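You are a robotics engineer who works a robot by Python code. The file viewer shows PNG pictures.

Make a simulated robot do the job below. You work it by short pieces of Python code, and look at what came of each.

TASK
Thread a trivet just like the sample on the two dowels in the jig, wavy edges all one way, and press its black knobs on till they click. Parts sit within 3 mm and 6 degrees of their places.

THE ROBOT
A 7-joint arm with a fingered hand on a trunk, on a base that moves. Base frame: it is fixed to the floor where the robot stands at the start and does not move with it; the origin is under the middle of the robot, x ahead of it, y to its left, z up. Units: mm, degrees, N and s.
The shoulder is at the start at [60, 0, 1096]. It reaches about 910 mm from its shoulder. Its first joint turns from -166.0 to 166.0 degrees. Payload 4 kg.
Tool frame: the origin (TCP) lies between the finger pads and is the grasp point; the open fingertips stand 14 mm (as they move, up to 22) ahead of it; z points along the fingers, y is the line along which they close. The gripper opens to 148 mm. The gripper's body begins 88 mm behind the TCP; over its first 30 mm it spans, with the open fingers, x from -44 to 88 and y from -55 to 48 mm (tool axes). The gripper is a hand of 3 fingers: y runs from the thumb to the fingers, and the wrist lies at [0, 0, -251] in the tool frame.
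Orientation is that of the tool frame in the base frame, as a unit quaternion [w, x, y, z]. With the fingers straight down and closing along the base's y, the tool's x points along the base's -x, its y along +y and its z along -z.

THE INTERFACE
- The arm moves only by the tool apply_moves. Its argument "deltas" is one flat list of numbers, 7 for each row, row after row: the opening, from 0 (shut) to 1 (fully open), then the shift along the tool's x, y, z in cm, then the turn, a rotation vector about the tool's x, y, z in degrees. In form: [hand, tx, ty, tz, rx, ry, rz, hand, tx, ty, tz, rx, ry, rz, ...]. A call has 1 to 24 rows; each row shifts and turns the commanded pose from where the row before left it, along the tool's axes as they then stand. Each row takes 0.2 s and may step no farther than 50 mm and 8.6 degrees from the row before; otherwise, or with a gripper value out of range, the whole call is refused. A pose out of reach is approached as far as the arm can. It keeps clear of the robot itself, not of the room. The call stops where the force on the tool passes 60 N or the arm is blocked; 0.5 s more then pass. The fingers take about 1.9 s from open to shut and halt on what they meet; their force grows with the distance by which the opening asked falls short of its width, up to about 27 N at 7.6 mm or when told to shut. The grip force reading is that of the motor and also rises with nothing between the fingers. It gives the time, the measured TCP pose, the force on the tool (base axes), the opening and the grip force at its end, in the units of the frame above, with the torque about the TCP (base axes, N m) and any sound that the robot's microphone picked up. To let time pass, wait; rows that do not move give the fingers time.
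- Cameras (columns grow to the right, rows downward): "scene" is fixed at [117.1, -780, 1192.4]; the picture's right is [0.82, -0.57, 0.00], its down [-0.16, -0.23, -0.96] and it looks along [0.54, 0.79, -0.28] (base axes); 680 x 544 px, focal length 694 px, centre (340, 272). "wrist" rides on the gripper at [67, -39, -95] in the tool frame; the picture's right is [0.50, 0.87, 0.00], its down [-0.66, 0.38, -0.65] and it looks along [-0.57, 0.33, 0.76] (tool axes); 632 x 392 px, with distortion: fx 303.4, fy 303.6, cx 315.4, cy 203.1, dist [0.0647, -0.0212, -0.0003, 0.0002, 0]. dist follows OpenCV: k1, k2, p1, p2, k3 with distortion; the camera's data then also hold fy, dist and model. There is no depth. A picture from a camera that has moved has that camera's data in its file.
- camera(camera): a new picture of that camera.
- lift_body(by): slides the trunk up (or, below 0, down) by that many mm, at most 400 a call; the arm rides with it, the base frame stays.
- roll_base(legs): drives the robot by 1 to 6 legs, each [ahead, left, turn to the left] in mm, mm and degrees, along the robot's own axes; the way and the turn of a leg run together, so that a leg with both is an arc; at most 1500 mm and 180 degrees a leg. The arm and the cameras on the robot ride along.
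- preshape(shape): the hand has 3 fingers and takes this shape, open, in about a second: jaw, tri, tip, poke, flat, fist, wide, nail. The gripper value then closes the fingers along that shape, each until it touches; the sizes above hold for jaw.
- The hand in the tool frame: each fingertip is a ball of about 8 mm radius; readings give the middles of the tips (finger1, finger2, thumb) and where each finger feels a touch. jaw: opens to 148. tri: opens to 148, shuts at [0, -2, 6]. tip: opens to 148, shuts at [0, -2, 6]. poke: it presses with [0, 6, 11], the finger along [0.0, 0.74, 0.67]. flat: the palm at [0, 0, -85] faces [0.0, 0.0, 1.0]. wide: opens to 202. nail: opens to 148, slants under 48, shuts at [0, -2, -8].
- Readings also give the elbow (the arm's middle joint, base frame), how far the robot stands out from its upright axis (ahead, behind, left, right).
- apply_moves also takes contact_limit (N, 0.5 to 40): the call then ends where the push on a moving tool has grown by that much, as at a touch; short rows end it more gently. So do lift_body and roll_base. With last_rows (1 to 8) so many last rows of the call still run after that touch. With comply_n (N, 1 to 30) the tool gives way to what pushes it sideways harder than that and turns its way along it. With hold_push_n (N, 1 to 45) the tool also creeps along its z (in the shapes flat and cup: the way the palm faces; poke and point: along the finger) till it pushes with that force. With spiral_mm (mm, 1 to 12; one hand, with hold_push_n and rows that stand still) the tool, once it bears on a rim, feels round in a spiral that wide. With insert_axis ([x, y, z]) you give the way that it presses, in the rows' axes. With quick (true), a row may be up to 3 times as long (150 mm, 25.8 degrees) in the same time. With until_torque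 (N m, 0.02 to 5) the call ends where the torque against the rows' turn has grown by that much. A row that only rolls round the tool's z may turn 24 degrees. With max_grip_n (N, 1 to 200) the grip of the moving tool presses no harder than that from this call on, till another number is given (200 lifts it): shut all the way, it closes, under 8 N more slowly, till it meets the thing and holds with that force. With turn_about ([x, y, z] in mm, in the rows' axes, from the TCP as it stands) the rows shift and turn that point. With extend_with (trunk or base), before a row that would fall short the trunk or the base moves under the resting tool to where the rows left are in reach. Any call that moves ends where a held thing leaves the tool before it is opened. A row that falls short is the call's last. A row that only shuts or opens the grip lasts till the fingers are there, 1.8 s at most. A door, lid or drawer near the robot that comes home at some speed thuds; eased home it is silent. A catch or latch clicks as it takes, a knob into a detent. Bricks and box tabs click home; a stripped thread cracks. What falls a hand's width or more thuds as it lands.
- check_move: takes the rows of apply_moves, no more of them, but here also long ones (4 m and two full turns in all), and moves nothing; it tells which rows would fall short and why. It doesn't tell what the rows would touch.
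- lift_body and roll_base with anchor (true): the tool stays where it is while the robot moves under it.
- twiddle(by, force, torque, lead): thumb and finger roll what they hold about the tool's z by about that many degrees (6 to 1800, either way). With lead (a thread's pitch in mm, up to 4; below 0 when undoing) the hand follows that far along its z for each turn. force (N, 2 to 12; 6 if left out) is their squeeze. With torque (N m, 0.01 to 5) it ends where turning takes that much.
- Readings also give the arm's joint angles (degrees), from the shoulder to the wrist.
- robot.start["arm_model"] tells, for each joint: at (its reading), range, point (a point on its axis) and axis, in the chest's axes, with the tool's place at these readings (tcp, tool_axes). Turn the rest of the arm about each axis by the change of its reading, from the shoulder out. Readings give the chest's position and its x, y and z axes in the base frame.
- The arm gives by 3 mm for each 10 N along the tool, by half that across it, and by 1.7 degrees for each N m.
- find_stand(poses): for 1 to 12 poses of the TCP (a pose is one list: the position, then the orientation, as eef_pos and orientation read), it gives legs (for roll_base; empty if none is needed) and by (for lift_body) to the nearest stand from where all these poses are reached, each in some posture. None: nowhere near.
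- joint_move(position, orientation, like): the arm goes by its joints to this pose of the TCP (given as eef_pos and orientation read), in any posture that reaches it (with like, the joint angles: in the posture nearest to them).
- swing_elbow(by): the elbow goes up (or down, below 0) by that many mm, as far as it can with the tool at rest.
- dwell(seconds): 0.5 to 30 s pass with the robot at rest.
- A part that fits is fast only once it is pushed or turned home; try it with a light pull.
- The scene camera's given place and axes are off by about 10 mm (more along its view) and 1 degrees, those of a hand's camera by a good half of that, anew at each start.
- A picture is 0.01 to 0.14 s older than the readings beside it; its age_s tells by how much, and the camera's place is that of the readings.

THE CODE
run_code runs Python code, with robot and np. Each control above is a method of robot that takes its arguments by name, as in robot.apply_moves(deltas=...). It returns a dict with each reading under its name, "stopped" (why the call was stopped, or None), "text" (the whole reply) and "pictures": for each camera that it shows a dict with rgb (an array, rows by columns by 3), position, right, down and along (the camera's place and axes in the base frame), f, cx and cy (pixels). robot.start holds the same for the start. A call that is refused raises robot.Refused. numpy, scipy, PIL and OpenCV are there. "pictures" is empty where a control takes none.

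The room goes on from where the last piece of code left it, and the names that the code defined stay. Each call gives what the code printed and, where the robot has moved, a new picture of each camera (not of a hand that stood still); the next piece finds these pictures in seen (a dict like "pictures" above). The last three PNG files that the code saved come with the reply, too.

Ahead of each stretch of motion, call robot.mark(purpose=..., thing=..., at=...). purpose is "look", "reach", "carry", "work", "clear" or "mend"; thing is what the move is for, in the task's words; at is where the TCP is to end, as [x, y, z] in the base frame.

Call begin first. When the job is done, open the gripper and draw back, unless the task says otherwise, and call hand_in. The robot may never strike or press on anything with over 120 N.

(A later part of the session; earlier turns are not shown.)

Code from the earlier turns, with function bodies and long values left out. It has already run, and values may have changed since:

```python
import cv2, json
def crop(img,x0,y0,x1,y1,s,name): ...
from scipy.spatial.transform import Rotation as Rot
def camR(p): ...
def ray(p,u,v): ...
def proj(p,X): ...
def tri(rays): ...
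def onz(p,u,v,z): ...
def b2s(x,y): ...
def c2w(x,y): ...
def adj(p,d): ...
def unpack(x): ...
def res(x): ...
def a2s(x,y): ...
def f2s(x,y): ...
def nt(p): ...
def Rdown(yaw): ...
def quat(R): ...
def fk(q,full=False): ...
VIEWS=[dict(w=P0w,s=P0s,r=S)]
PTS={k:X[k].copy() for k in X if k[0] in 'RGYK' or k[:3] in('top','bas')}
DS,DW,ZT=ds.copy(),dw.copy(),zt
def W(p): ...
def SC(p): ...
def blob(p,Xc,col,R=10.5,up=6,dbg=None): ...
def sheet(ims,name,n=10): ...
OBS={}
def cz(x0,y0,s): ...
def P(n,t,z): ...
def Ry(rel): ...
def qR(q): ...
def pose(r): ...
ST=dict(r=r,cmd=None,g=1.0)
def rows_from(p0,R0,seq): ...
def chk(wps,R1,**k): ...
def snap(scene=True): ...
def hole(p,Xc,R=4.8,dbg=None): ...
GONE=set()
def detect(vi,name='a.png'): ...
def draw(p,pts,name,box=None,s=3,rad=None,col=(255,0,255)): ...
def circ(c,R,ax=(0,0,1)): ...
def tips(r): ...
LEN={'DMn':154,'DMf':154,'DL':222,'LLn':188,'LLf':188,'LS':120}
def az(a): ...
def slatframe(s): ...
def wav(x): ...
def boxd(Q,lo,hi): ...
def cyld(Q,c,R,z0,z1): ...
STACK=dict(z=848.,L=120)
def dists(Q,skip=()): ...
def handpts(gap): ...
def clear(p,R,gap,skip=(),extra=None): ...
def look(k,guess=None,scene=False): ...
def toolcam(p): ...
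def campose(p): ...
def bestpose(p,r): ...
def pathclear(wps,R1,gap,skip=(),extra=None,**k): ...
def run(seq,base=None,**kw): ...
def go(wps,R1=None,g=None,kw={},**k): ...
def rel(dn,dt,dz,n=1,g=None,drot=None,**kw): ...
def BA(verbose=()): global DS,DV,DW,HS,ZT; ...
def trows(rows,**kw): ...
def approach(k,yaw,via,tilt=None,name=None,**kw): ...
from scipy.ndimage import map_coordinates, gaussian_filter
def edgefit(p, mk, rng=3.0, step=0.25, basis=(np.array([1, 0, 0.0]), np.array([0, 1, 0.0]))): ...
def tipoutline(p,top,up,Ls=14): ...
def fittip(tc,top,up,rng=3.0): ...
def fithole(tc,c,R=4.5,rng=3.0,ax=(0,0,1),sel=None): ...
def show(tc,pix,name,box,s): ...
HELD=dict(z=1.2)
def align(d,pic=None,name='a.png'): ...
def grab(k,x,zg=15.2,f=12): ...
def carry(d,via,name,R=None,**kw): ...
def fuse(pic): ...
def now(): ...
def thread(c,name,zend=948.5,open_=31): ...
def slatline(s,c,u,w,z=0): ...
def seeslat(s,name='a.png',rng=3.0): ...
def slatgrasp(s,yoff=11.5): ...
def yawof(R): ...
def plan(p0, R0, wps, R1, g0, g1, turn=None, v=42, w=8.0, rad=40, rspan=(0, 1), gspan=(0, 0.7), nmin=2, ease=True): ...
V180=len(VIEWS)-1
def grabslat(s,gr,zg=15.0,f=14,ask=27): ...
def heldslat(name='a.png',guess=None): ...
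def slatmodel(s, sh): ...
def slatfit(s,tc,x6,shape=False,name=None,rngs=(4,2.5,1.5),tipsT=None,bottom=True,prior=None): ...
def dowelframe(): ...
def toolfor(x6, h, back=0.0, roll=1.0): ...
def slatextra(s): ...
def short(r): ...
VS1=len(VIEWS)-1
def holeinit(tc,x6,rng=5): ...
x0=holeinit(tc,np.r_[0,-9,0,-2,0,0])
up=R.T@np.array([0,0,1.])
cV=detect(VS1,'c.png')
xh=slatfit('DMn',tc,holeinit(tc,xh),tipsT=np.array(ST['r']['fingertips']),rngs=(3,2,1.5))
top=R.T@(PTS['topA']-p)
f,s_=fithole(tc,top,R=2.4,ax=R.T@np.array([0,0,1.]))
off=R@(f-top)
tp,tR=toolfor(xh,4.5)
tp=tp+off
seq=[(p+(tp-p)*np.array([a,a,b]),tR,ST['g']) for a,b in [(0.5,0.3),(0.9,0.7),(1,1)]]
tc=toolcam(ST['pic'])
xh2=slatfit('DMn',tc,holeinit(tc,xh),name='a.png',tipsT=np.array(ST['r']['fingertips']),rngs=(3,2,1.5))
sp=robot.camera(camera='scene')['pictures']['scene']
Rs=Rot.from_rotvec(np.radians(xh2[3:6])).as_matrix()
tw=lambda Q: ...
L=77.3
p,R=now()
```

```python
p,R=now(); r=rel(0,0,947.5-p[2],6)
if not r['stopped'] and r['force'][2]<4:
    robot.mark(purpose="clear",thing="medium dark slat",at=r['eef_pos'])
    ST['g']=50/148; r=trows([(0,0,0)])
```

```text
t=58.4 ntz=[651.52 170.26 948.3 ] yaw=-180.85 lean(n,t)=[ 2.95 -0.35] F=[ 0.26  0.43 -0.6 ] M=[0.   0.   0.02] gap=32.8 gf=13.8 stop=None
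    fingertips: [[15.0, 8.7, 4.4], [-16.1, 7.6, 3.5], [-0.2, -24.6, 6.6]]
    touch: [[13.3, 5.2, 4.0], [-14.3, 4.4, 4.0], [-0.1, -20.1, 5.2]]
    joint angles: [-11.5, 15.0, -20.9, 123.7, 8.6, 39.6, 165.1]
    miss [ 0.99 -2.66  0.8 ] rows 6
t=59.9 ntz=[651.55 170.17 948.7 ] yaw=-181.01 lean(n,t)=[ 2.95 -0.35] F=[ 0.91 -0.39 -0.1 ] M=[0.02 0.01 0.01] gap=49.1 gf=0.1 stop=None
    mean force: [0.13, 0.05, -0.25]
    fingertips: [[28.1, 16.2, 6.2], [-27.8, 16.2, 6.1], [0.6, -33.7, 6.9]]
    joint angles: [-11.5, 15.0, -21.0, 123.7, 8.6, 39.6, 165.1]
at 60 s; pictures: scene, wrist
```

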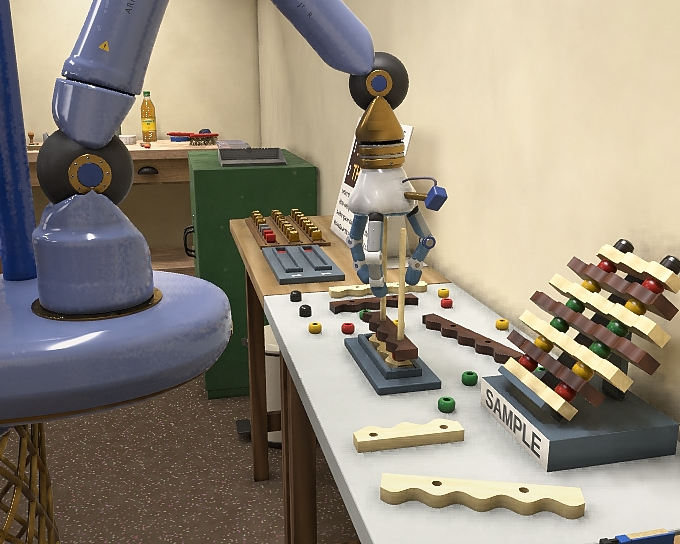

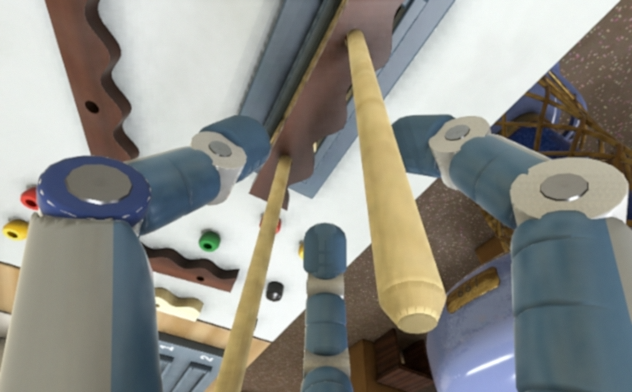

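```python
VIEWS.append(dict(w=seen['wrist'],s=seen['scene'],r=ST['r']))
def stackcheck(s,ztop,name='a.png',box=None):
    sp=robot.camera(camera='scene')['pictures']['scene']; c,Rd=dowelframe(); c=c.copy(); c[2]=ztop
    u=-Rd[:,0]; w=Rd[:,1]; L=LEN[s]/2+0.3; ps=SC(sp); uv=proj(ps,c)[0]
    e=[c-u*L-w*11,c-u*L-w*11-[0,0,14],c-u*L+w*wav(L)-[0,0,14],c-u*L+w*wav(L)]
    draw(ps,[slatline(s,c,u,w),np.array(e)],name,box or (int(uv[0])-55,int(uv[1])-45,int(uv[0])+65,int(uv[1])+60),9)
stackcheck('DMn',876.2)
STACK.update(z=877,L=155)
for k in ['Y1','Y2','Y3','Y4','G1','G2','G3','R3','R4','K1','K2']:
    print(k,nt(PTS[k])[:2],[(y,)+clear(PTS[k]+[0,0,8],Ry(y),31,(k,)) for y in range(-195,-59,15)])
```

```text
Y1 [584.48 326.85] [(-195, 2.8, 'R3'), (-180, 3.8, 'R3'), (-165, 8.8, 'R3'), (-150, 16.0, 'R3'), (-135, 23.0, 'R3'), (-120, 15.7, 'R3'), (-105, 8.6, 'R3'), (-90, 3.7, 'R3'), (-75, 2.8, 'R3'), (-60, 3.8, 'R3')]
Y2 [715.58 310.23] [(-195, 7.3, 'DL'), (-180, 6.9, 'DL'), (-165, 9.1, 'DL'), (-150, 7.9, 'DL'), (-135, 9.5, 'DL'), (-120, 15.3, 'DL'), (-105, 17.0, 'DL'), (-90, 10.5, 'DL'), (-75, 7.3, 'DL'), (-60, 6.9, 'DL')]
Y3 [849.18 458.35] [(-195, 5.6, 'wall'), (-180, 0.9, 'wall'), (-165, -16.4, 'wall'), (-150, -29.6, 'wall'), (-135, -37.8, 'wall'), (-120, -40.4, 'wall'), (-105, -37.3, 'wall'), (-90, -28.7, 'wall'), (-75, -15.1, 'wall'), (-60, 2.5, 'wall')]
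Y4 [877.31 275.14] [(-195, -22.5, 'wall'), (-180, -27.2, 'wall'), (-165, -44.5, 'wall'), (-150, -57.7, 'wall'), (-135, -65.9, 'wall'), (-120, -68.5, 'wall'), (-105, -65.4, 'wall'), (-90, -56.8, 'wall'), (-75, -43.2, 'wall'), (-60, -25.6, 'wall')]
G1 [685.93  26.48] [(-195, -7.9, 'sample'), (-180, -2.9, 'samplebase'), (-165, -2.2, 'samplebase'), (-150, -4.0, 'sample'), (-135, -9.5, 'sample'), (-120, -12.1, 'sample'), (-105, -8.6, 'sample'), (-90, -4.7, 'sample'), (-75, -7.9, 'sample'), (-60, -2.9, 'samplebase')]
G2 [743.31  91.57] [(-195, -7.9, 'sample'), (-180, -21.0, 'sample'), (-165, -26.5, 'sample'), (-150, -34.8, 'sample'), (-135, -14.4, 'sample'), (-120, 5.2, 'jig'), (-105, 5.6, 'jig'), (-90, 8.1, 'jig'), (-75, 9.2, 'sample'), (-60, 8.6, 'sample')]
G3 [677.82 370.62] [(-195, 1.0, 'DMf'), (-180, 3.7, 'DMf'), (-165, 9.7, 'DMf'), (-150, 15.6, 'DMf'), (-135, 12.2, 'DMf'), (-120, 10.9, 'DMf'), (-105, 4.7, 'DMf'), (-90, 1.2, 'DMf'), (-75, 1.0, 'DMf'), (-60, 3.7, 'DMf')]
R3 [634.34 313.87] [(-195, -5.7, 'dowelB'), (-180, 6.7, 'dowelB'), (-165, 8.6, 'Y1'), (-150, 3.7, 'Y1'), (-135, 2.8, 'Y1'), (-120, 3.8, 'Y1'), (-105, 8.8, 'Y1'), (-90, 16.0, 'Y1'), (-75, 21.6, 'jig'), (-60, 15.7, 'Y1')]
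R4 [832.25 400.46] [(-195, 17.0, 'Y3'), (-180, 17.9, 'wall'), (-165, 0.6, 'wall'), (-150, -12.6, 'wall'), (-135, -20.8, 'wall'), (-120, -23.5, 'wall'), (-105, -20.4, 'wall'), (-90, -11.7, 'wall'), (-75, 1.8, 'wall'), (-60, 19.4, 'wall')]
K1 [583.84 410.86] [(-195, 11.5, 'DMf'), (-180, 10.5, 'DMf'), (-165, 10.6, 'DMf'), (-150, 12.2, 'DMf'), (-135, 15.8, 'DMf'), (-120, 21.8, 'DMf'), (-105, 21.9, 'DMf'), (-90, 15.4, 'DMf'), (-75, 11.5, 'DMf'), (-60, 10.5, 'DMf')]
K2 [582.09 497.87] [(-195, 24.2, 'LLf'), (-180, 22.9, 'LLf'), (-165, 23.4, 'LLf'), (-150, 26.1, 'LLf'), (-135, 31.0, 'LLf'), (-120, 35.5, 'DMf'), (-105, 35.5, 'DMf'), (-90, 29.8, 'LLf'), (-75, 24.2, 'LLf'), (-60, 22.9, 'LLf')]
at 60 s; pictures: a.png
```

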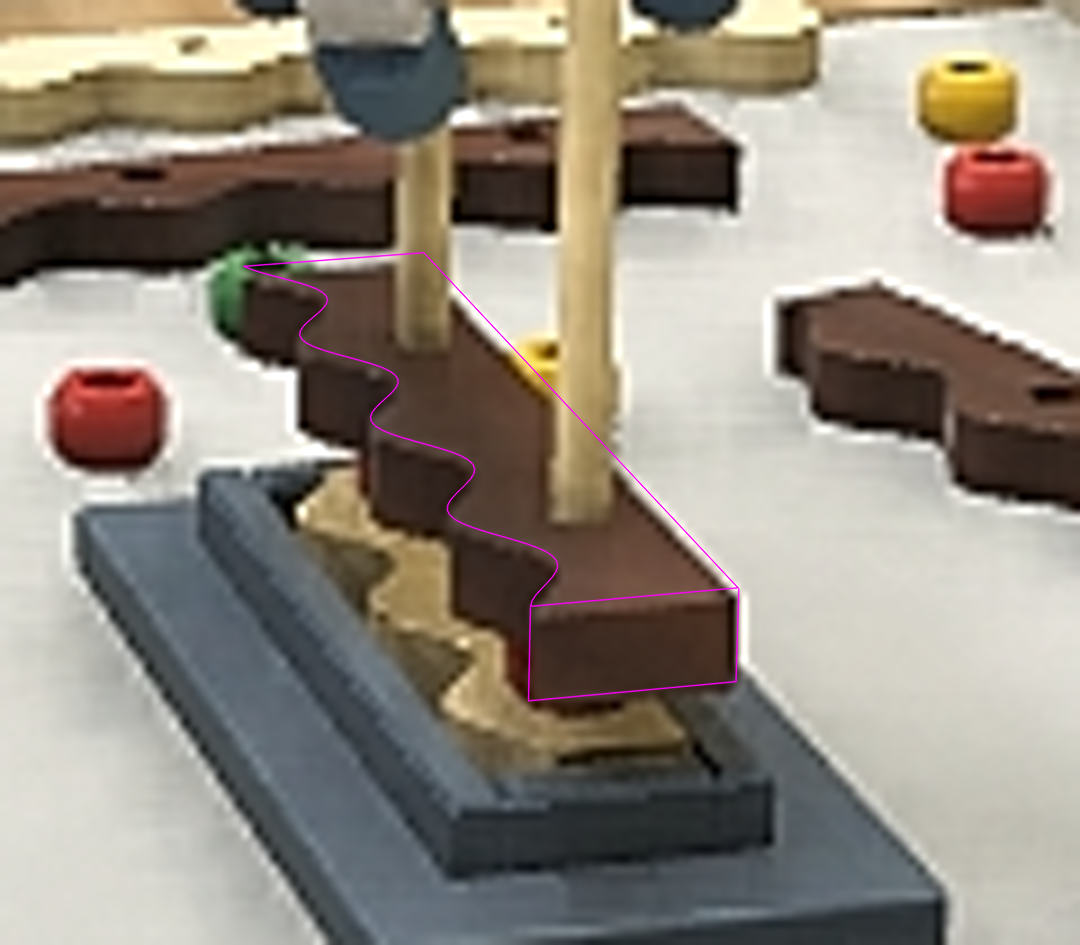

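```python
def pathclear(wps,R1,gap,skip=(),extra=None,g0=None,**k):
    p0,R0=now(); k=dict(k); k['v']=12; k['ease']=False; k['w']=5
    seq=plan(p0,R0,wps,R1,ST['g'],gap/148,**k); c=[clear(p,R,max(g*148,16),skip,extra)+(np.round(nt(p)).tolist(),) for p,R,g in seq]
    out={}
    for a in c:
        if a[1] not in out or a[0]<out[a[1]][0]: out[a[1]]=a
    o=sorted(out.values()); print('  clearance',o[:4]); return o[0][0]
def approach(k,R,via,name,minc=5,gap=31,kw={},**K):
    b=nt(PTS[k]); ax=-R[:,2]; g0=P(b[0],b[1],ZT+9)+ax*6
    wps=via+[g0+np.array([0,0,65.]),g0+np.array([0,0,19.])]
    if pathclear(wps,R,gap,skip=(k,),**K)<minc: print('NOT MOVED'); return None
    robot.mark(purpose="reach",thing=name,at=[float(a) for a in g0])
    go(wps,R,g=gap,kw=kw,**K); return look(k)
cur=nt(now()[0]); b=nt(PTS['Y1'])
x=approach('Y1',Ry(-135),[P(cur[0],cur[1],1065),P(b[0],b[1],1065)],'first yellow bead',rad=[25,60,20],rspan=(0.2,0.85),gspan=(0.3,0.7))
```

```text
clearance [(12.7, 'dowelA', [652.0, 170.0, 960.0]), (25.3, 'R3', [584.0, 327.0, 855.0]), (28.8, 'dowelB', [633.0, 214.0, 1065.0])]
t=63.1 ntz=[584.78 327.96 856.7 ] yaw=-135.17 lean(n,t)=[ 0.34 -0.07] F=[-0.56 -0.22 -0.4 ] M=[ 0.    0.   -0.02] gap=30.7 gf=0.0 stop=None
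    fingertips: [[19.8, 11.8, 5.9], [-20.2, 12.5, 5.4], [0.2, -22.7, 5.6]]
    joint angles: [-24.8, 23.2, -5.2, 134.3, 4.7, 22.4, 150.1]
    miss [0.3  1.11 1.7 ] rows 13
  seen Y1 [585.43 327.37 827.97] shift [0.94 0.52] size 10.7
at 63 s; pictures: scene, wrist
```

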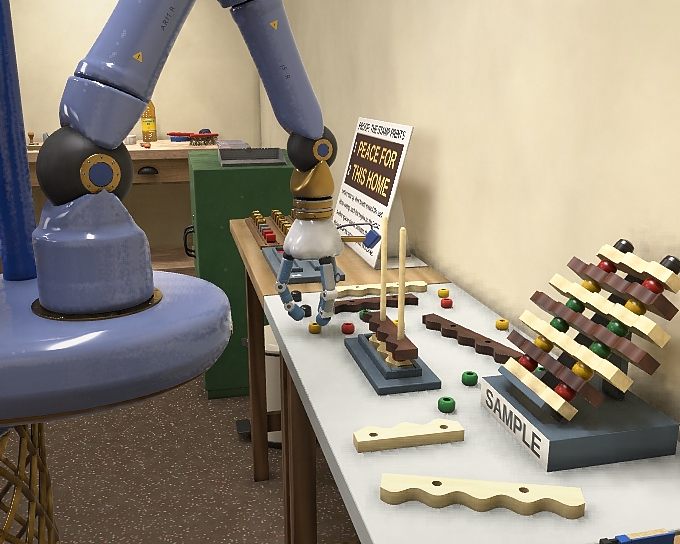

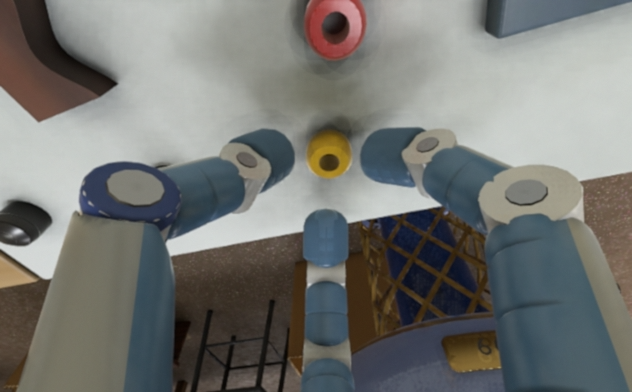

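```python
def look(k,guess=None):
    p,R=now(); tc=toolcam(ST['pic']); g=PTS[k] if guess is None else guess
    pw=dict(tc); pw['position']=p+R@tc['position']; pw['right'],pw['down'],pw['along']=(R@camR(tc)).T
    bb=blob(pw,g,k[0])
    if bb is None: print('  not seen',k); return None
    Xq=onz(pw,*bb[0],g[2]); print('  seen',k,nt(Xq),'shift',nt(Xq-g)[:2],'size',round(bb[1],1)); return Xq
def grab(k,x,zg=15.0,f=12,Rg=None):
    p,R=now(); Rg=R if Rg is None else Rg; tgt=np.r_[x[:2],ZT+zg-6]-Rg[:,2]*6
    r=run([(np.r_[tgt[:2],p[2]-(p[2]-tgt[2])*0.45],Rg,ST['g']),(tgt,Rg,ST['g'])],(p,R),contact_limit=4)
    if r['stopped']: return False
    r=robot.apply_moves(deltas=[0,0,0,0,0,0,0],max_grip_n=f); ST['r']=r; ST['g']=0; short(r)
    p,R=now(); HELD.clear(); HELD['z']=p[2]-ZT-14; GONE.add(k); print('  top of it at tool z',round(HELD['z'],2))
    return 12<r['finger_gap']<21
def carry(d,via,name,R,minc=5,**kw):
    a=nt(PTS['top'+d]); wps=via+[P(a[0],a[1],1074),P(a[0],a[1],1061.5)]
    kw.setdefault('rad',[45]*len(via)+[15]); kw.setdefault('rspan',(0.15,0.9))
    if pathclear(wps,R,0,**kw)<minc: print('NOT MOVED'); return None
    robot.mark(purpose="carry",thing=name,at=[float(v) for v in P(a[0],a[1],950)])
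    go(wps,R,**kw); return align(d)
x=look('Y1')
if grab('Y1',x):
    cur=nt(now()[0]); c=carry('B',[P(cur[0],cur[1],1074)],'yellow bead onto the far dowel',Ry(-120))
```

```text
seen Y1 [585.22 327.03 827.97] shift [0.73 0.17] size 10.8
t=64.2 ntz=[585.63 326.36 836.  ] yaw=-135.17 lean(n,t)=[ 0.34 -0.07] F=[-0.04  0.09 -0.3 ] M=[ 0.01  0.02 -0.03] gap=30.7 gf=0.0 stop=None
    fingertips: [[19.8, 11.8, 5.9], [-20.2, 12.5, 5.4], [0.2, -22.7, 5.6]]
    joint angles: [-23.9, 26.5, -4.7, 134.3, 5.6, 19.1, 149.0]
    miss [ 0.45 -0.68  0.  ] rows 2
t=65.3 ntz=[585.54 326.33 836.3 ] yaw=-135.17 lean(n,t)=[ 0.31 -0.18] F=[-0.11  0.28 -0.7 ] M=[ 0.01  0.   -0.01] gap=16.0 gf=11.6 stop=None
    mean force: [-0.07, 0.2, 0.4]
    fingertips: [[13.7, 6.6, 5.7], [-14.0, 8.3, 5.9], [0.2, -15.0, 5.8]]
    touch: [[7.4, 5.3, 6.2], [-8.5, 6.0, 5.4], [-2.2, -9.2, 4.8]]
    joint angles: [-23.9, 26.5, -4.7, 134.3, 5.6, 19.1, 149.0]
  top of it at tool z 0.89
  clearance [(23.0, 'R3', [586.0, 326.0, 848.0]), (26.2, 'dowelB', [661.0, 213.0, 1062.0])]
t=68.0 ntz=[ 662.94  212.69 1061.1 ] yaw=-120.18 lean(n,t)=[-0.21  0.24] F=[ 0.05 -0.95  0.4 ] M=[-0.02  0.01 -0.01] gap=16.6 gf=11.6 stop=None
    fingertips: [[11.8, 6.8, 5.5], [-13.6, 7.9, 4.4], [0.0, -14.0, 5.1]]
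    touch: [[7.4, 4.9, 5.7], [-10.3, 5.8, 4.8], [-1.7, -9.3, 5.0]]
    joint angles: [-14.7, 7.6, -17.1, 109.5, 2.8, 63.5, 116.1]
    miss [ 1.81 -0.22 -0.4 ] rows 11
  dowel by pose [-1.47  1.06 37.52] by picture [-2.27  2.66 37.52] 0.58 | hole [-2.    0.9   0.89] 0.88 | dowel ntz [ 659.65  211.91 1023.05]
  correction n,t [ -1.26  -1.28 -36.63]
at 68 s; pictures: scene, wrist, a.png
```

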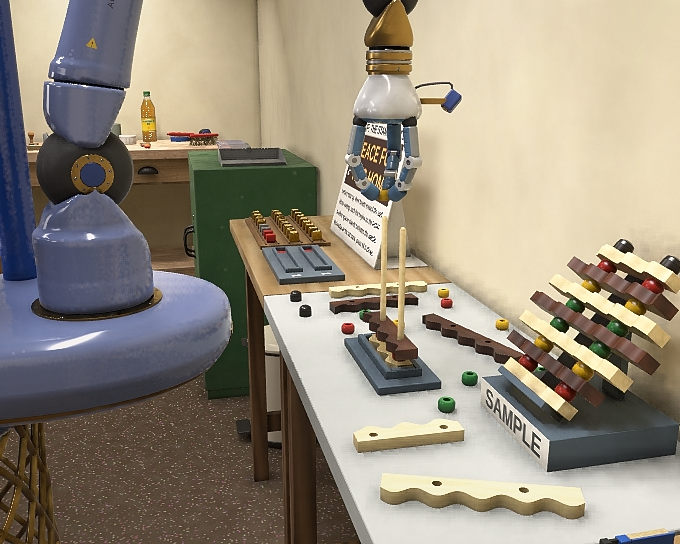

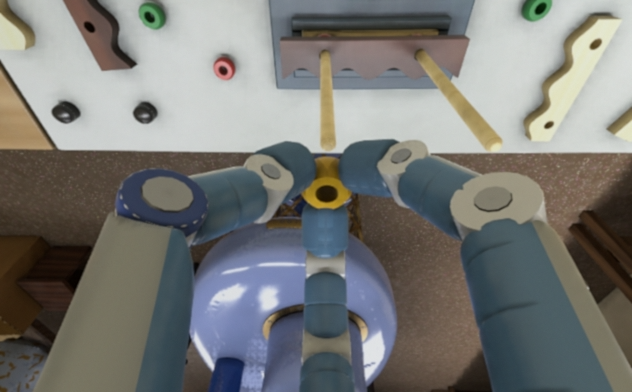

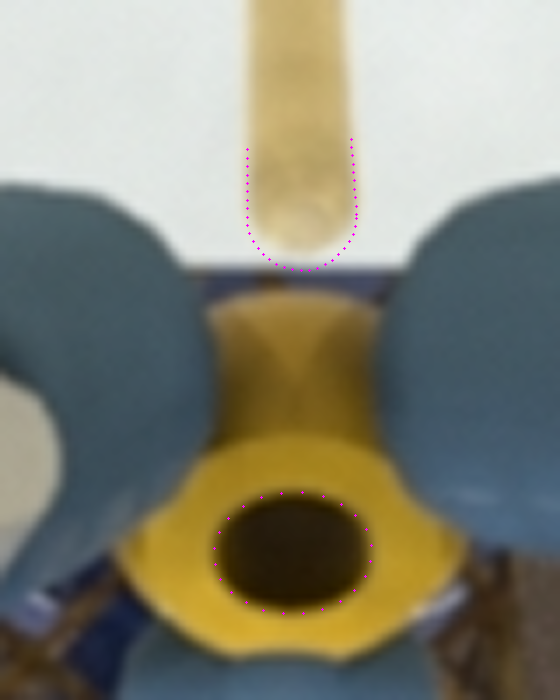

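```python
VIEWS.append(dict(w=seen['wrist'],s=seen['scene'],r=ST['r'])); VY1=len(VIEWS)-1
def fittip(tc,top,up,rng=3.0):
    q,nr=tipoutline(tc,top,up); c0=proj(tc,top)[0]
    if np.mean(((q-q.mean(0))*nr).sum(1))<0: nr=-nr
    im=gaussian_filter(tc['rgb'].astype(np.float32),(0.5,0.5,0)); Yl=(im[...,0]+im[...,1]-2*im[...,2])/(im.sum(-1)+60)
    def sc_(o):
        uv=q+proj(tc,top+np.r_[o,0])[0]-c0; a=uv-nr*1.0;b=uv+nr*1.0
        d=map_coordinates(Yl,[a[:,1],a[:,0]],order=1)-map_coordinates(Yl,[b[:,1],b[:,0]],order=1); return np.mean(np.sign(d)*np.sqrt(np.abs(d)))
    g=np.arange(-rng,rng+1e-6,0.5); best=max((sc_((a,b)),a,b) for a in g for b in g)
    g=np.arange(-0.5,0.51,0.1); best=max((sc_((best[1]+a,best[2]+b)),best[1]+a,best[2]+b) for a in g for b in g)
    return top+np.r_[best[1:],0],best[0]
def align(d,name='a.png'):
    p,R=now(); tc=toolcam(ST['pic']); top=R.T@(PTS['top'+d]-p); up=R.T@np.array([0,0,1.])
    f,s=fittip(tc,top,up); h,s2=fithole(tc,HELD.get('c',np.array([0,0,HELD['z']])),ax=up)
    print('  dowel by pose',top,'by picture',f,round(s,2),'| hole',h,round(s2,2),'| dowel ntz',nt(p+R@f))
    show(tc,[tipoutline(tc,f,up)[0],proj(tc,circ(h,4.5,up))],name,(285,115,365,215),7)
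    dv=R@(f-h); print('  correction n,t',nt(dv)); return nt(dv)
c=align('B')
p,R=now(); tc=toolcam(ST['pic']); fa,s_=fittip(tc,R.T@(PTS['topA']-p),R.T@np.array([0,0,1.])); print('A',nt(p+R@fa),s_)
crop(seen['scene']['rgb'],360,175,415,240,15,'b.png')
```

```text
dowel by pose [-1.47  1.06 37.52] by picture [-0.87  1.86 37.52] 0.34 | hole [-2.    0.9   0.89] 0.88 | dowel ntz [ 661.26  211.92 1023.04]
  correction n,t [  0.35  -1.27 -36.64]
A [ 661.68  132.41 1023.15] 0.30451295
at 68 s; pictures: a.png, b.png
```

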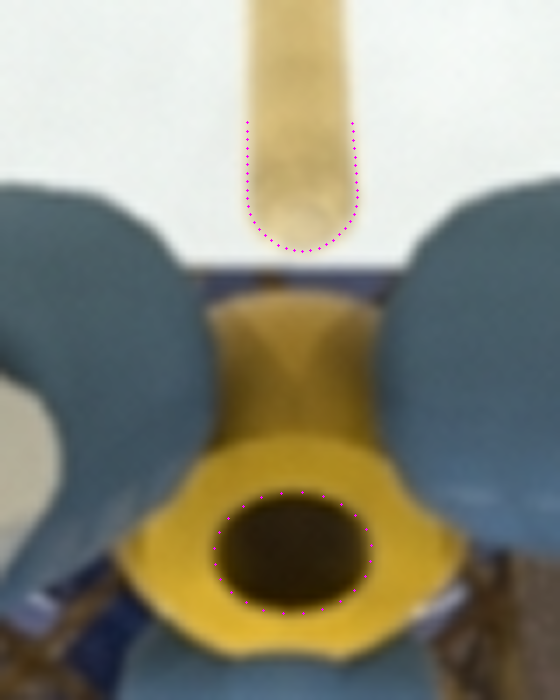

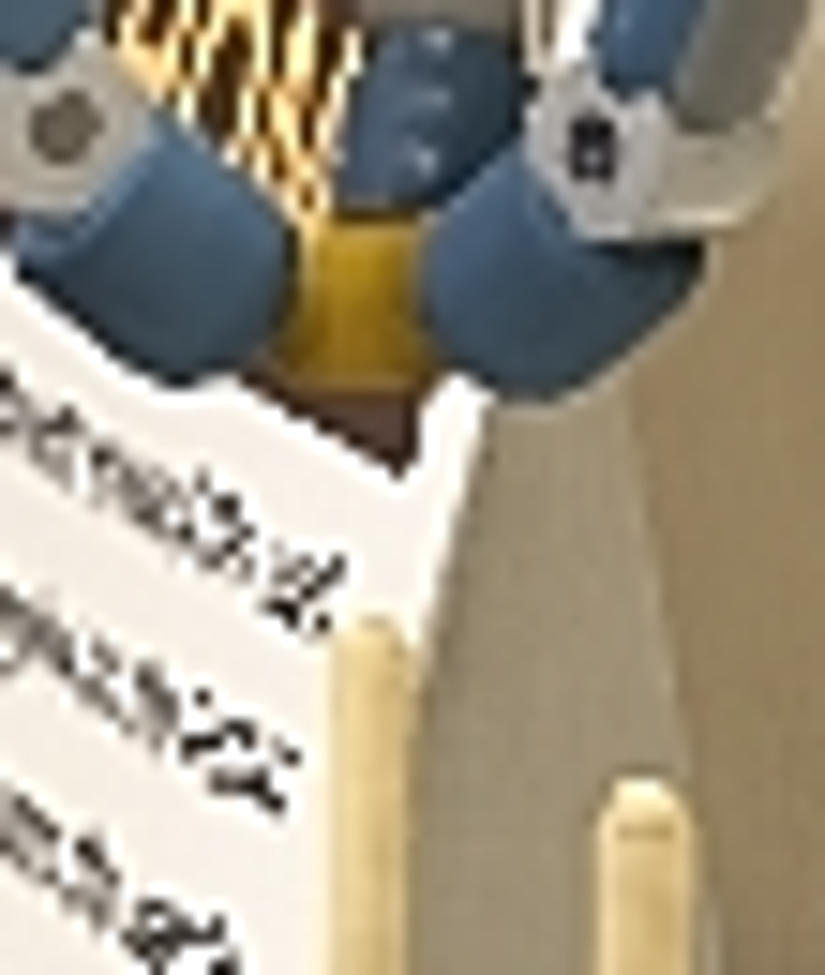

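```python
ok=thread((0.8,-1.3),'yellow bead'); print(ok)
if ok:
    cur=nt(now()[0]); b=nt(PTS['Y2'])
    x=approach('Y2',Ry(-112),[P(cur[0],cur[1],1065),P(b[0],b[1],1065)],'second yellow bead',rad=[25,50,20],rspan=(0.3,0.85))
```

```text
t=69.7 ntz=[ 663.38  212.65 1027.9 ] yaw=-120.18 lean(n,t)=[-0.11  0.12] F=[ 0.39 -0.17  0.6 ] M=[ 0.   -0.01 -0.01] gap=15.9 gf=11.7 stop=None
    fingertips: [[12.2, 8.0, 5.3], [-15.2, 8.3, 5.6], [0.0, -14.0, 5.1]]
    touch: [[6.8, 6.0, 5.5], [-9.7, 6.1, 4.8], [-1.9, -9.3, 5.7]]
    joint angles: [-14.3, 10.0, -16.9, 112.9, 3.6, 57.7, 115.3]
    miss [-0.51  0.97  0.6 ] rows 3
t=71.1 ntz=[660.84 213.9  949.7 ] yaw=-120.18 lean(n,t)=[-0.11  0.12] F=[ 0.13 -0.06 -0.1 ] M=[0.01 0.01 0.  ] gap=15.8 gf=11.5 stop=None
    fingertips: [[12.2, 8.0, 5.3], [-13.9, 7.6, 4.7], [0.0, -14.0, 5.1]]
    touch: [[7.1, 5.7, 5.5], [-9.5, 5.8, 4.1], [-1.7, -8.6, 4.4]]
    joint angles: [-13.1, 17.5, -16.0, 119.2, 7.0, 44.3, 112.3]
    miss [-4.23  1.2   1.2 ] rows 5
t=72.4 ntz=[660.81 214.   950.1 ] yaw=-120.18 lean(n,t)=[-0.11  0.12] F=[ 0.87  0.24 -0.4 ] M=[-0.01 -0.05 -0.03] gap=30.0 gf=0.1 stop=None
    mean force: [0.09, -0.02, 0.21]
    fingertips: [[19.7, 12.0, 6.3], [-19.8, 12.4, 6.4], [-0.2, -23.3, 5.8]]
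    joint angles: [-13.1, 17.4, -16.0, 119.3, 7.0, 44.2, 112.3]
True
  clearance [(10.4, 'dowelB', [662.0, 214.0, 960.0]), (23.7, 'DL', [716.0, 310.0, 855.0]), (52.6, 'stack', [716.0, 310.0, 902.0])]
t=75.2 ntz=[714.88 308.81 856.1 ] yaw=-111.56 lean(n,t)=[-0.11 -0.46] F=[ 0.69  0.17 -2.1 ] M=[0.01 0.   0.  ] gap=29.9 gf=0.0 stop=None
    fingertips: [[19.7, 12.0, 6.3], [-19.8, 12.4, 6.4], [-0.2, -23.3, 5.8]]
    joint angles: [-19.1, 36.3, -9.0, 108.2, 8.6, 36.3, 115.8]
    miss [-0.7  -1.42  1.1 ] rows 12
  seen Y2 [715.87 310.49 827.99] shift [0.29 0.26] size 10.7
at 75 s; pictures: scene, wrist
```

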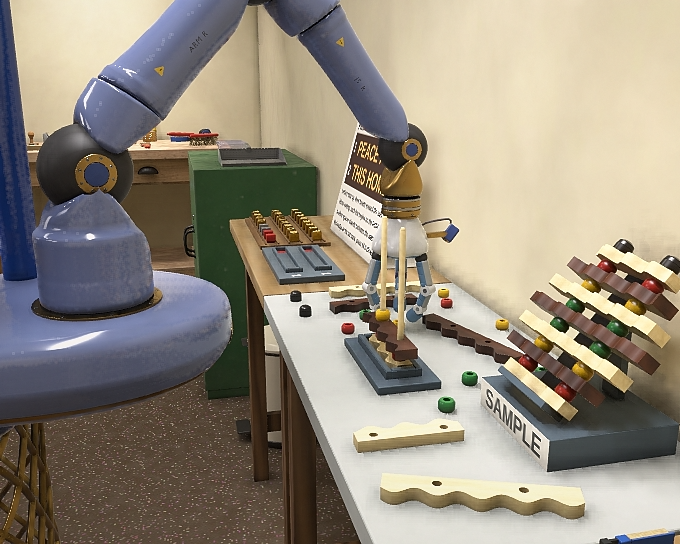

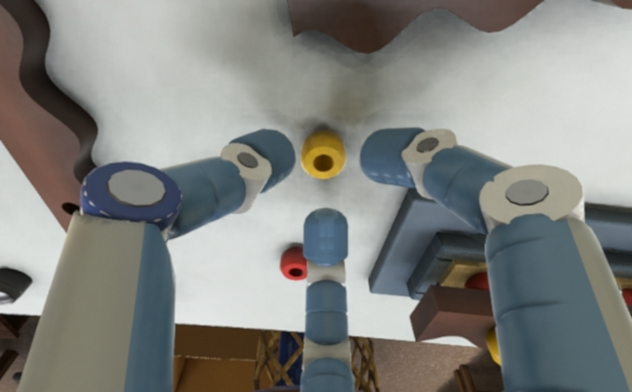

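```python
x=look('Y2')
def scenecrop(d,name='b.png'):
    sp=robot.camera(camera='scene')['pictures']['scene']; p,R=now(); u,v=proj(SC(sp),PTS['top'+d])[0]; top=PTS['top'+d]
    draw(SC(sp),[np.array([top+[0,0,2],top+[0,0,45]])],name,(int(u)-22,int(v)-42,int(u)+23,int(v)+12),13)
if grab('Y2',x):
    cur=nt(now()[0]); c=carry('A',[P(cur[0],cur[1],1074)],'yellow bead onto the near dowel',Ry(-120)); scenecrop('A')
```

```text
seen Y2 [715.86 310.49 827.99] shift [0.28 0.26] size 10.7
t=76.5 ntz=[717.2 309.2 838.9] yaw=-111.67 lean(n,t)=[ 0.   -0.46] F=[ 0.85  0.02 -0.6 ] M=[0.03 0.06 0.  ] gap=29.9 gf=0.2 stop=None
    fingertips: [[19.7, 12.0, 6.3], [-19.8, 12.4, 6.4], [-0.2, -23.3, 5.8]]
    joint angles: [-18.8, 38.5, -8.7, 108.3, 9.2, 34.0, 115.3]
    miss [ 1.33 -1.34  2.9 ] rows 2
t=77.6 ntz=[716.65 309.51 838.6 ] yaw=-111.67 lean(n,t)=[ 0.   -0.46] F=[ 0.39  0.37 -0.6 ] M=[-0.01  0.04  0.03] gap=16.0 gf=12.1 stop=None
    mean force: [-0.17, -0.02, 0.15]
    fingertips: [[13.7, 8.3, 6.1], [-12.0, 6.7, 4.6], [-0.2, -14.6, 5.3]]
    touch: [[9.4, 3.3, 6.0], [-6.9, 5.2, 6.0], [1.2, -10.6, 5.1]]
    joint angles: [-18.9, 38.5, -8.6, 108.4, 9.2, 33.9, 115.4]
  top of it at tool z 2.17
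  clearance [(25.1, 'DL', [716.0, 310.0, 849.0]), (26.1, 'dowelA', [662.0, 133.0, 1062.0]), (36.8, 'dowelB', [683.0, 204.0, 1074.0]), (54.1, 'stack', [716.0, 310.0, 896.0])]
t=80.4 ntz=[ 663.   130.6 1062.2] yaw=-119.82 lean(n,t)=[0.04 0.57] F=[0.76 0.52 0.  ] M=[0.03 0.01 0.01] gap=15.9 gf=12.0 stop=None
    fingertips: [[13.7, 8.3, 6.1], [-12.0, 6.7, 4.6], [-0.4, -13.9, 5.5]]
    touch: [[10.2, 4.7, 6.6], [-6.8, 6.7, 5.0], [0.4, -8.6, 4.7]]
    joint angles: [-5.7, 9.3, -20.9, 107.7, 4.3, 63.6, 102.3]
    miss [ 1.49 -1.91  0.7 ] rows 12
  dowel by pose [-1.89 -0.02 37.27] by picture [ 1.51 -1.12 37.27] 0.29 | hole [1.2  0.5  2.17] 0.89 | dowel ntz [ 665.02  131.81 1023.15]
  correction n,t [  1.11   1.57 -35.08]
at 80 s; pictures: scene, wrist, a.png, b.png
```

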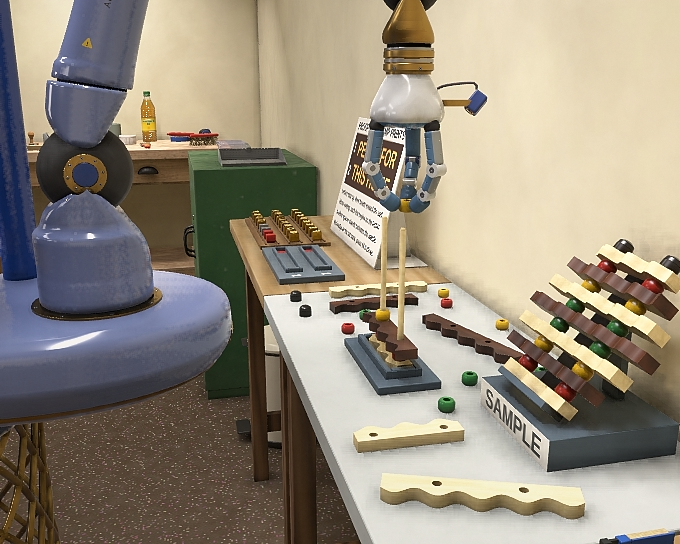

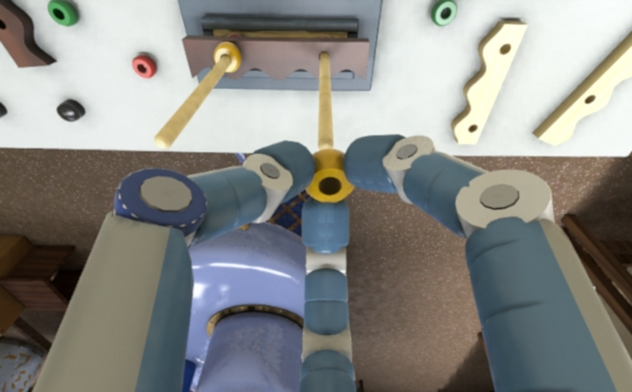

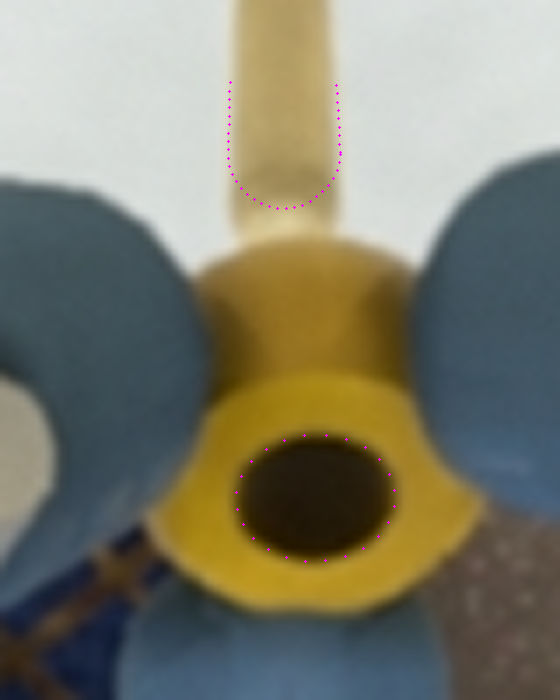

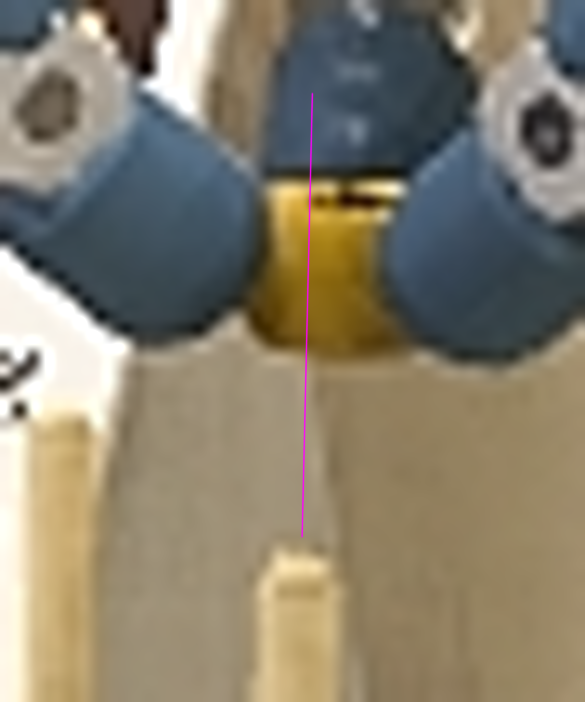

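```python
def fingermask(tc,tipsT,U):
    ok=np.ones(len(U),bool)
    for t in tipsT:
        e=np.r_[t[:2]/np.linalg.norm(t[:2]),0]; rr=np.linalg.norm(t[:2])
        ch=[t,t+e*10-[0,0,16],e*(41+0.5*rr)-[0,0,38],e*36-[0,0,75]]
        for a,b in zip(ch[:-1],ch[1:]):
            for u in np.linspace(0,1,5):
                c_=a+(b-a)*u; dd=(c_-tc['position'])@tc['along']; ok&=np.linalg.norm(U-proj(tc,c_),axis=1)>11.5*tc['f']/dd
    return ok
def align(d,name='a.png'):
    p,R=now(); tc=toolcam(ST['pic']); up=R.T@np.array([0,0,1.])
    h,s2=fithole(tc,HELD.get('c',np.array([0,0,HELD['z']])),ax=up)
    hull=cv2.convexHull(proj(tc,np.vstack([circ(h-up*z,r_,up) for z,r_ in [(0,9),(4,11),(10,11),(14,9.3)]])).astype(np.float32))
    im=gaussian_filter(tc['rgb'].astype(np.float32),(0.5,0.5,0)); Yl=(im[...,0]+im[...,1]-2*im[...,2])/(im.sum(-1)+60); items=[]
    for k in 'AB':
        top=R.T@(PTS['top'+k]-p)
        if (top-tc['position'])@tc['along']<40: continue
        q,nr=tipoutline(tc,top,up)
        if np.mean(((q-q.mean(0))*nr).sum(1))<0: nr=-nr
        ok=np.array([cv2.pointPolygonTest(hull,(float(a),float(b)),True)<-1 for a,b in q])&fingermask(tc,np.array(ST['r']['fingertips']),q)&(q[:,0]>8)&(q[:,0]<624)&(q[:,1]>8)&(q[:,1]<384)
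        if ok.sum()>10: items.append((top,q[ok],nr[ok],proj(tc,top)[0]))
    def sc_(o):
        s=[]
        for top,q,nr,c0 in items:
            uv=q+proj(tc,top+np.r_[o,0])[0]-c0; a=uv-nr;b=uv+nr
            dd=map_coordinates(Yl,[a[:,1],a[:,0]],order=1)-map_coordinates(Yl,[b[:,1],b[:,0]],order=1); s.append(np.sign(dd)*np.sqrt(np.abs(dd)))
        return np.concatenate(s).mean()-0.0015*(o[0]**2+o[1]**2)
    g=np.arange(-3,3.01,0.5); best=max((sc_((a,b)),a,b) for a in g for b in g)
    g=np.arange(-0.5,0.51,0.1); best=max((sc_((best[1]+a,best[2]+b)),best[1]+a,best[2]+b) for a in g for b in g); o=np.r_[best[1:],0]
    f=R.T@(PTS['top'+d]-p)+o; dv=R@(f-h)
    print('  dowels used',len(items),'offset from pose (n,t)',nt(R@o)[:2],round(best[0],2),'| hole',h,round(s2,2),'| correction n,t',nt(dv))
    show(tc,[q+proj(tc,top+o)[0]-c0 for top,q,nr,c0 in items]+[proj(tc,circ(h,4.5,up))],name,(140,105,520,255),3)
    return nt(dv)
c=align('A')
```

```text
dowels used 2 offset from pose (n,t) [-0.81 -1.04] 0.31 | hole [1.1  0.4  2.17] 0.89 | correction n,t [ -3.16   1.09 -35.09]
at 80 s; pictures: a.png
```

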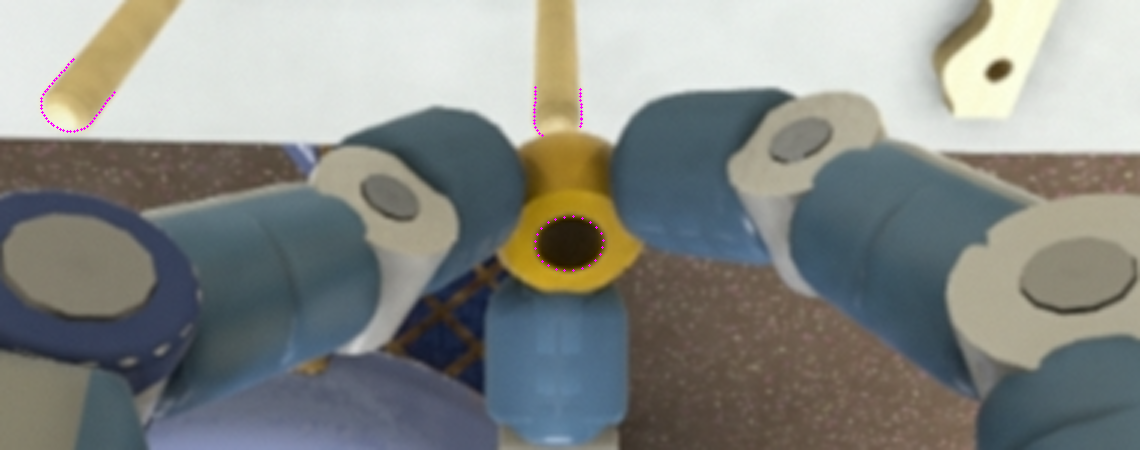

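```python
def toslat(s,via,name,minc=5,kw={},**K):
    gr=slatgrasp(s); g_=nt(gr[0]); print('  grasp',g_,round(gr[2],1),clear(P(g_[0],g_[1],ZT+15),gr[1],54,(s,)))
    wps=via+[P(g_[0],g_[1],ZT+80),P(g_[0],g_[1],ZT+35)]
    if pathclear(wps,gr[1],54,skip=(s,),**K)<minc: print('NOT MOVED'); return None
    robot.mark(purpose="reach",thing=name,at=[float(a) for a in P(g_[0],g_[1],ZT+15)])
    go(wps,gr[1],g=54,kw=kw,**K); gr=seeslat(s); print('  grasp now',nt(gr[0]),round(gr[2],2)); return gr
ok=thread((-3.4,1.15),'yellow bead'); print(ok)
if ok:
    STACK['z']=890; cur=nt(now()[0]); g_=nt(slatgrasp('LLn')[0])
    gr=toslat('LLn',[P(cur[0],cur[1],1065),P(g_[0]-5,g_[1]+30,1050)],'long light slat',rad=[25,90,25],rspan=(0.2,0.85),gspan=(0.3,0.7))
```

```text
t=82.2 ntz=[ 658.67  132.   1026.1 ] yaw=-119.82 lean(n,t)=[0.03 0.46] F=[-0.56 -0.76 -0.5 ] M=[-0.01  0.02  0.02] gap=15.7 gf=11.4 stop=None
    fingertips: [[13.7, 6.7, 4.9], [-12.0, 6.7, 4.6], [-0.4, -13.9, 5.5]]
    touch: [[10.4, 4.9, 6.2], [-6.6, 6.3, 5.3], [0.7, -9.6, 4.9]]
    joint angles: [-5.5, 11.0, -20.6, 112.4, 5.1, 57.4, 101.6]
    miss [-1.03 -0.4  -1.2 ] rows 3
t=83.7 ntz=[659.18 133.17 949.9 ] yaw=-120.34 lean(n,t)=[-0.07  0.58] F=[ 0.41 -1.02 -0.9 ] M=[-0.01  0.01 -0.04] gap=16.4 gf=8.4 stop=None
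    fingertips: [[13.8, 7.1, 4.8], [-12.0, 6.7, 4.6], [0.2, -15.2, 5.9]]
    touch: [[10.3, 4.8, 4.8], [-6.6, 5.5, 5.0], [1.8, -10.2, 5.0]]
    joint angles: [-4.0, 18.4, -19.5, 118.1, 9.2, 45.0, 98.4]
    miss [0.48 0.32 1.4 ] rows 5
t=84.9 ntz=[659.07 133.44 949.7 ] yaw=-120.18 lean(n,t)=[-0.08  0.47] F=[0.69 0.7  0.3 ] M=[ 0.02 -0.01  0.  ] gap=31.1 gf=0.1 stop=None
    mean force: [0.07, -0.02, 0.07]
    fingertips: [[19.7, 12.2, 6.7], [-20.2, 10.3, 6.0], [0.5, -23.9, 6.0]]
    joint angles: [-4.0, 18.4, -19.5, 118.2, 9.1, 45.0, 98.4]
True
  grasp [ 643.96 -165.15  834.94] -111.8 (22.2, 'sample')
  clearance [(8.7, 'dowelA', [658.0, 133.0, 961.0]), (33.5, 'sample', [644.0, -165.0, 856.0])]
t=88.5 ntz=[ 643.51 -166.35  855.9 ] yaw=-111.56 lean(n,t)=[0.11 0.  ] F=[-0.43  0.26  0.6 ] M=[0.   0.04 0.01] gap=54.0 gf=0.0 stop=None
    fingertips: [[29.7, 18.5, 6.1], [-29.9, 16.9, 5.7], [0.4, -35.1, 5.5]]
    joint angles: [32.2, 48.4, -21.7, 87.1, 21.8, 48.7, 49.3]
    miss [-0.44 -1.2  -0.1 ] rows 15
  hole 0 [ 611.56 -141.16  834.93] shift [ 0.74 -1.14] 0.91
  hole 1 [ 685.26 -169.42  834.95] shift [-0.12 -0.6 ] 0.76
  spacing 78.94
  grasp now [ 644.29 -166.03  834.94] -111.68
at 89 s; pictures: scene, wrist, a.png
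```

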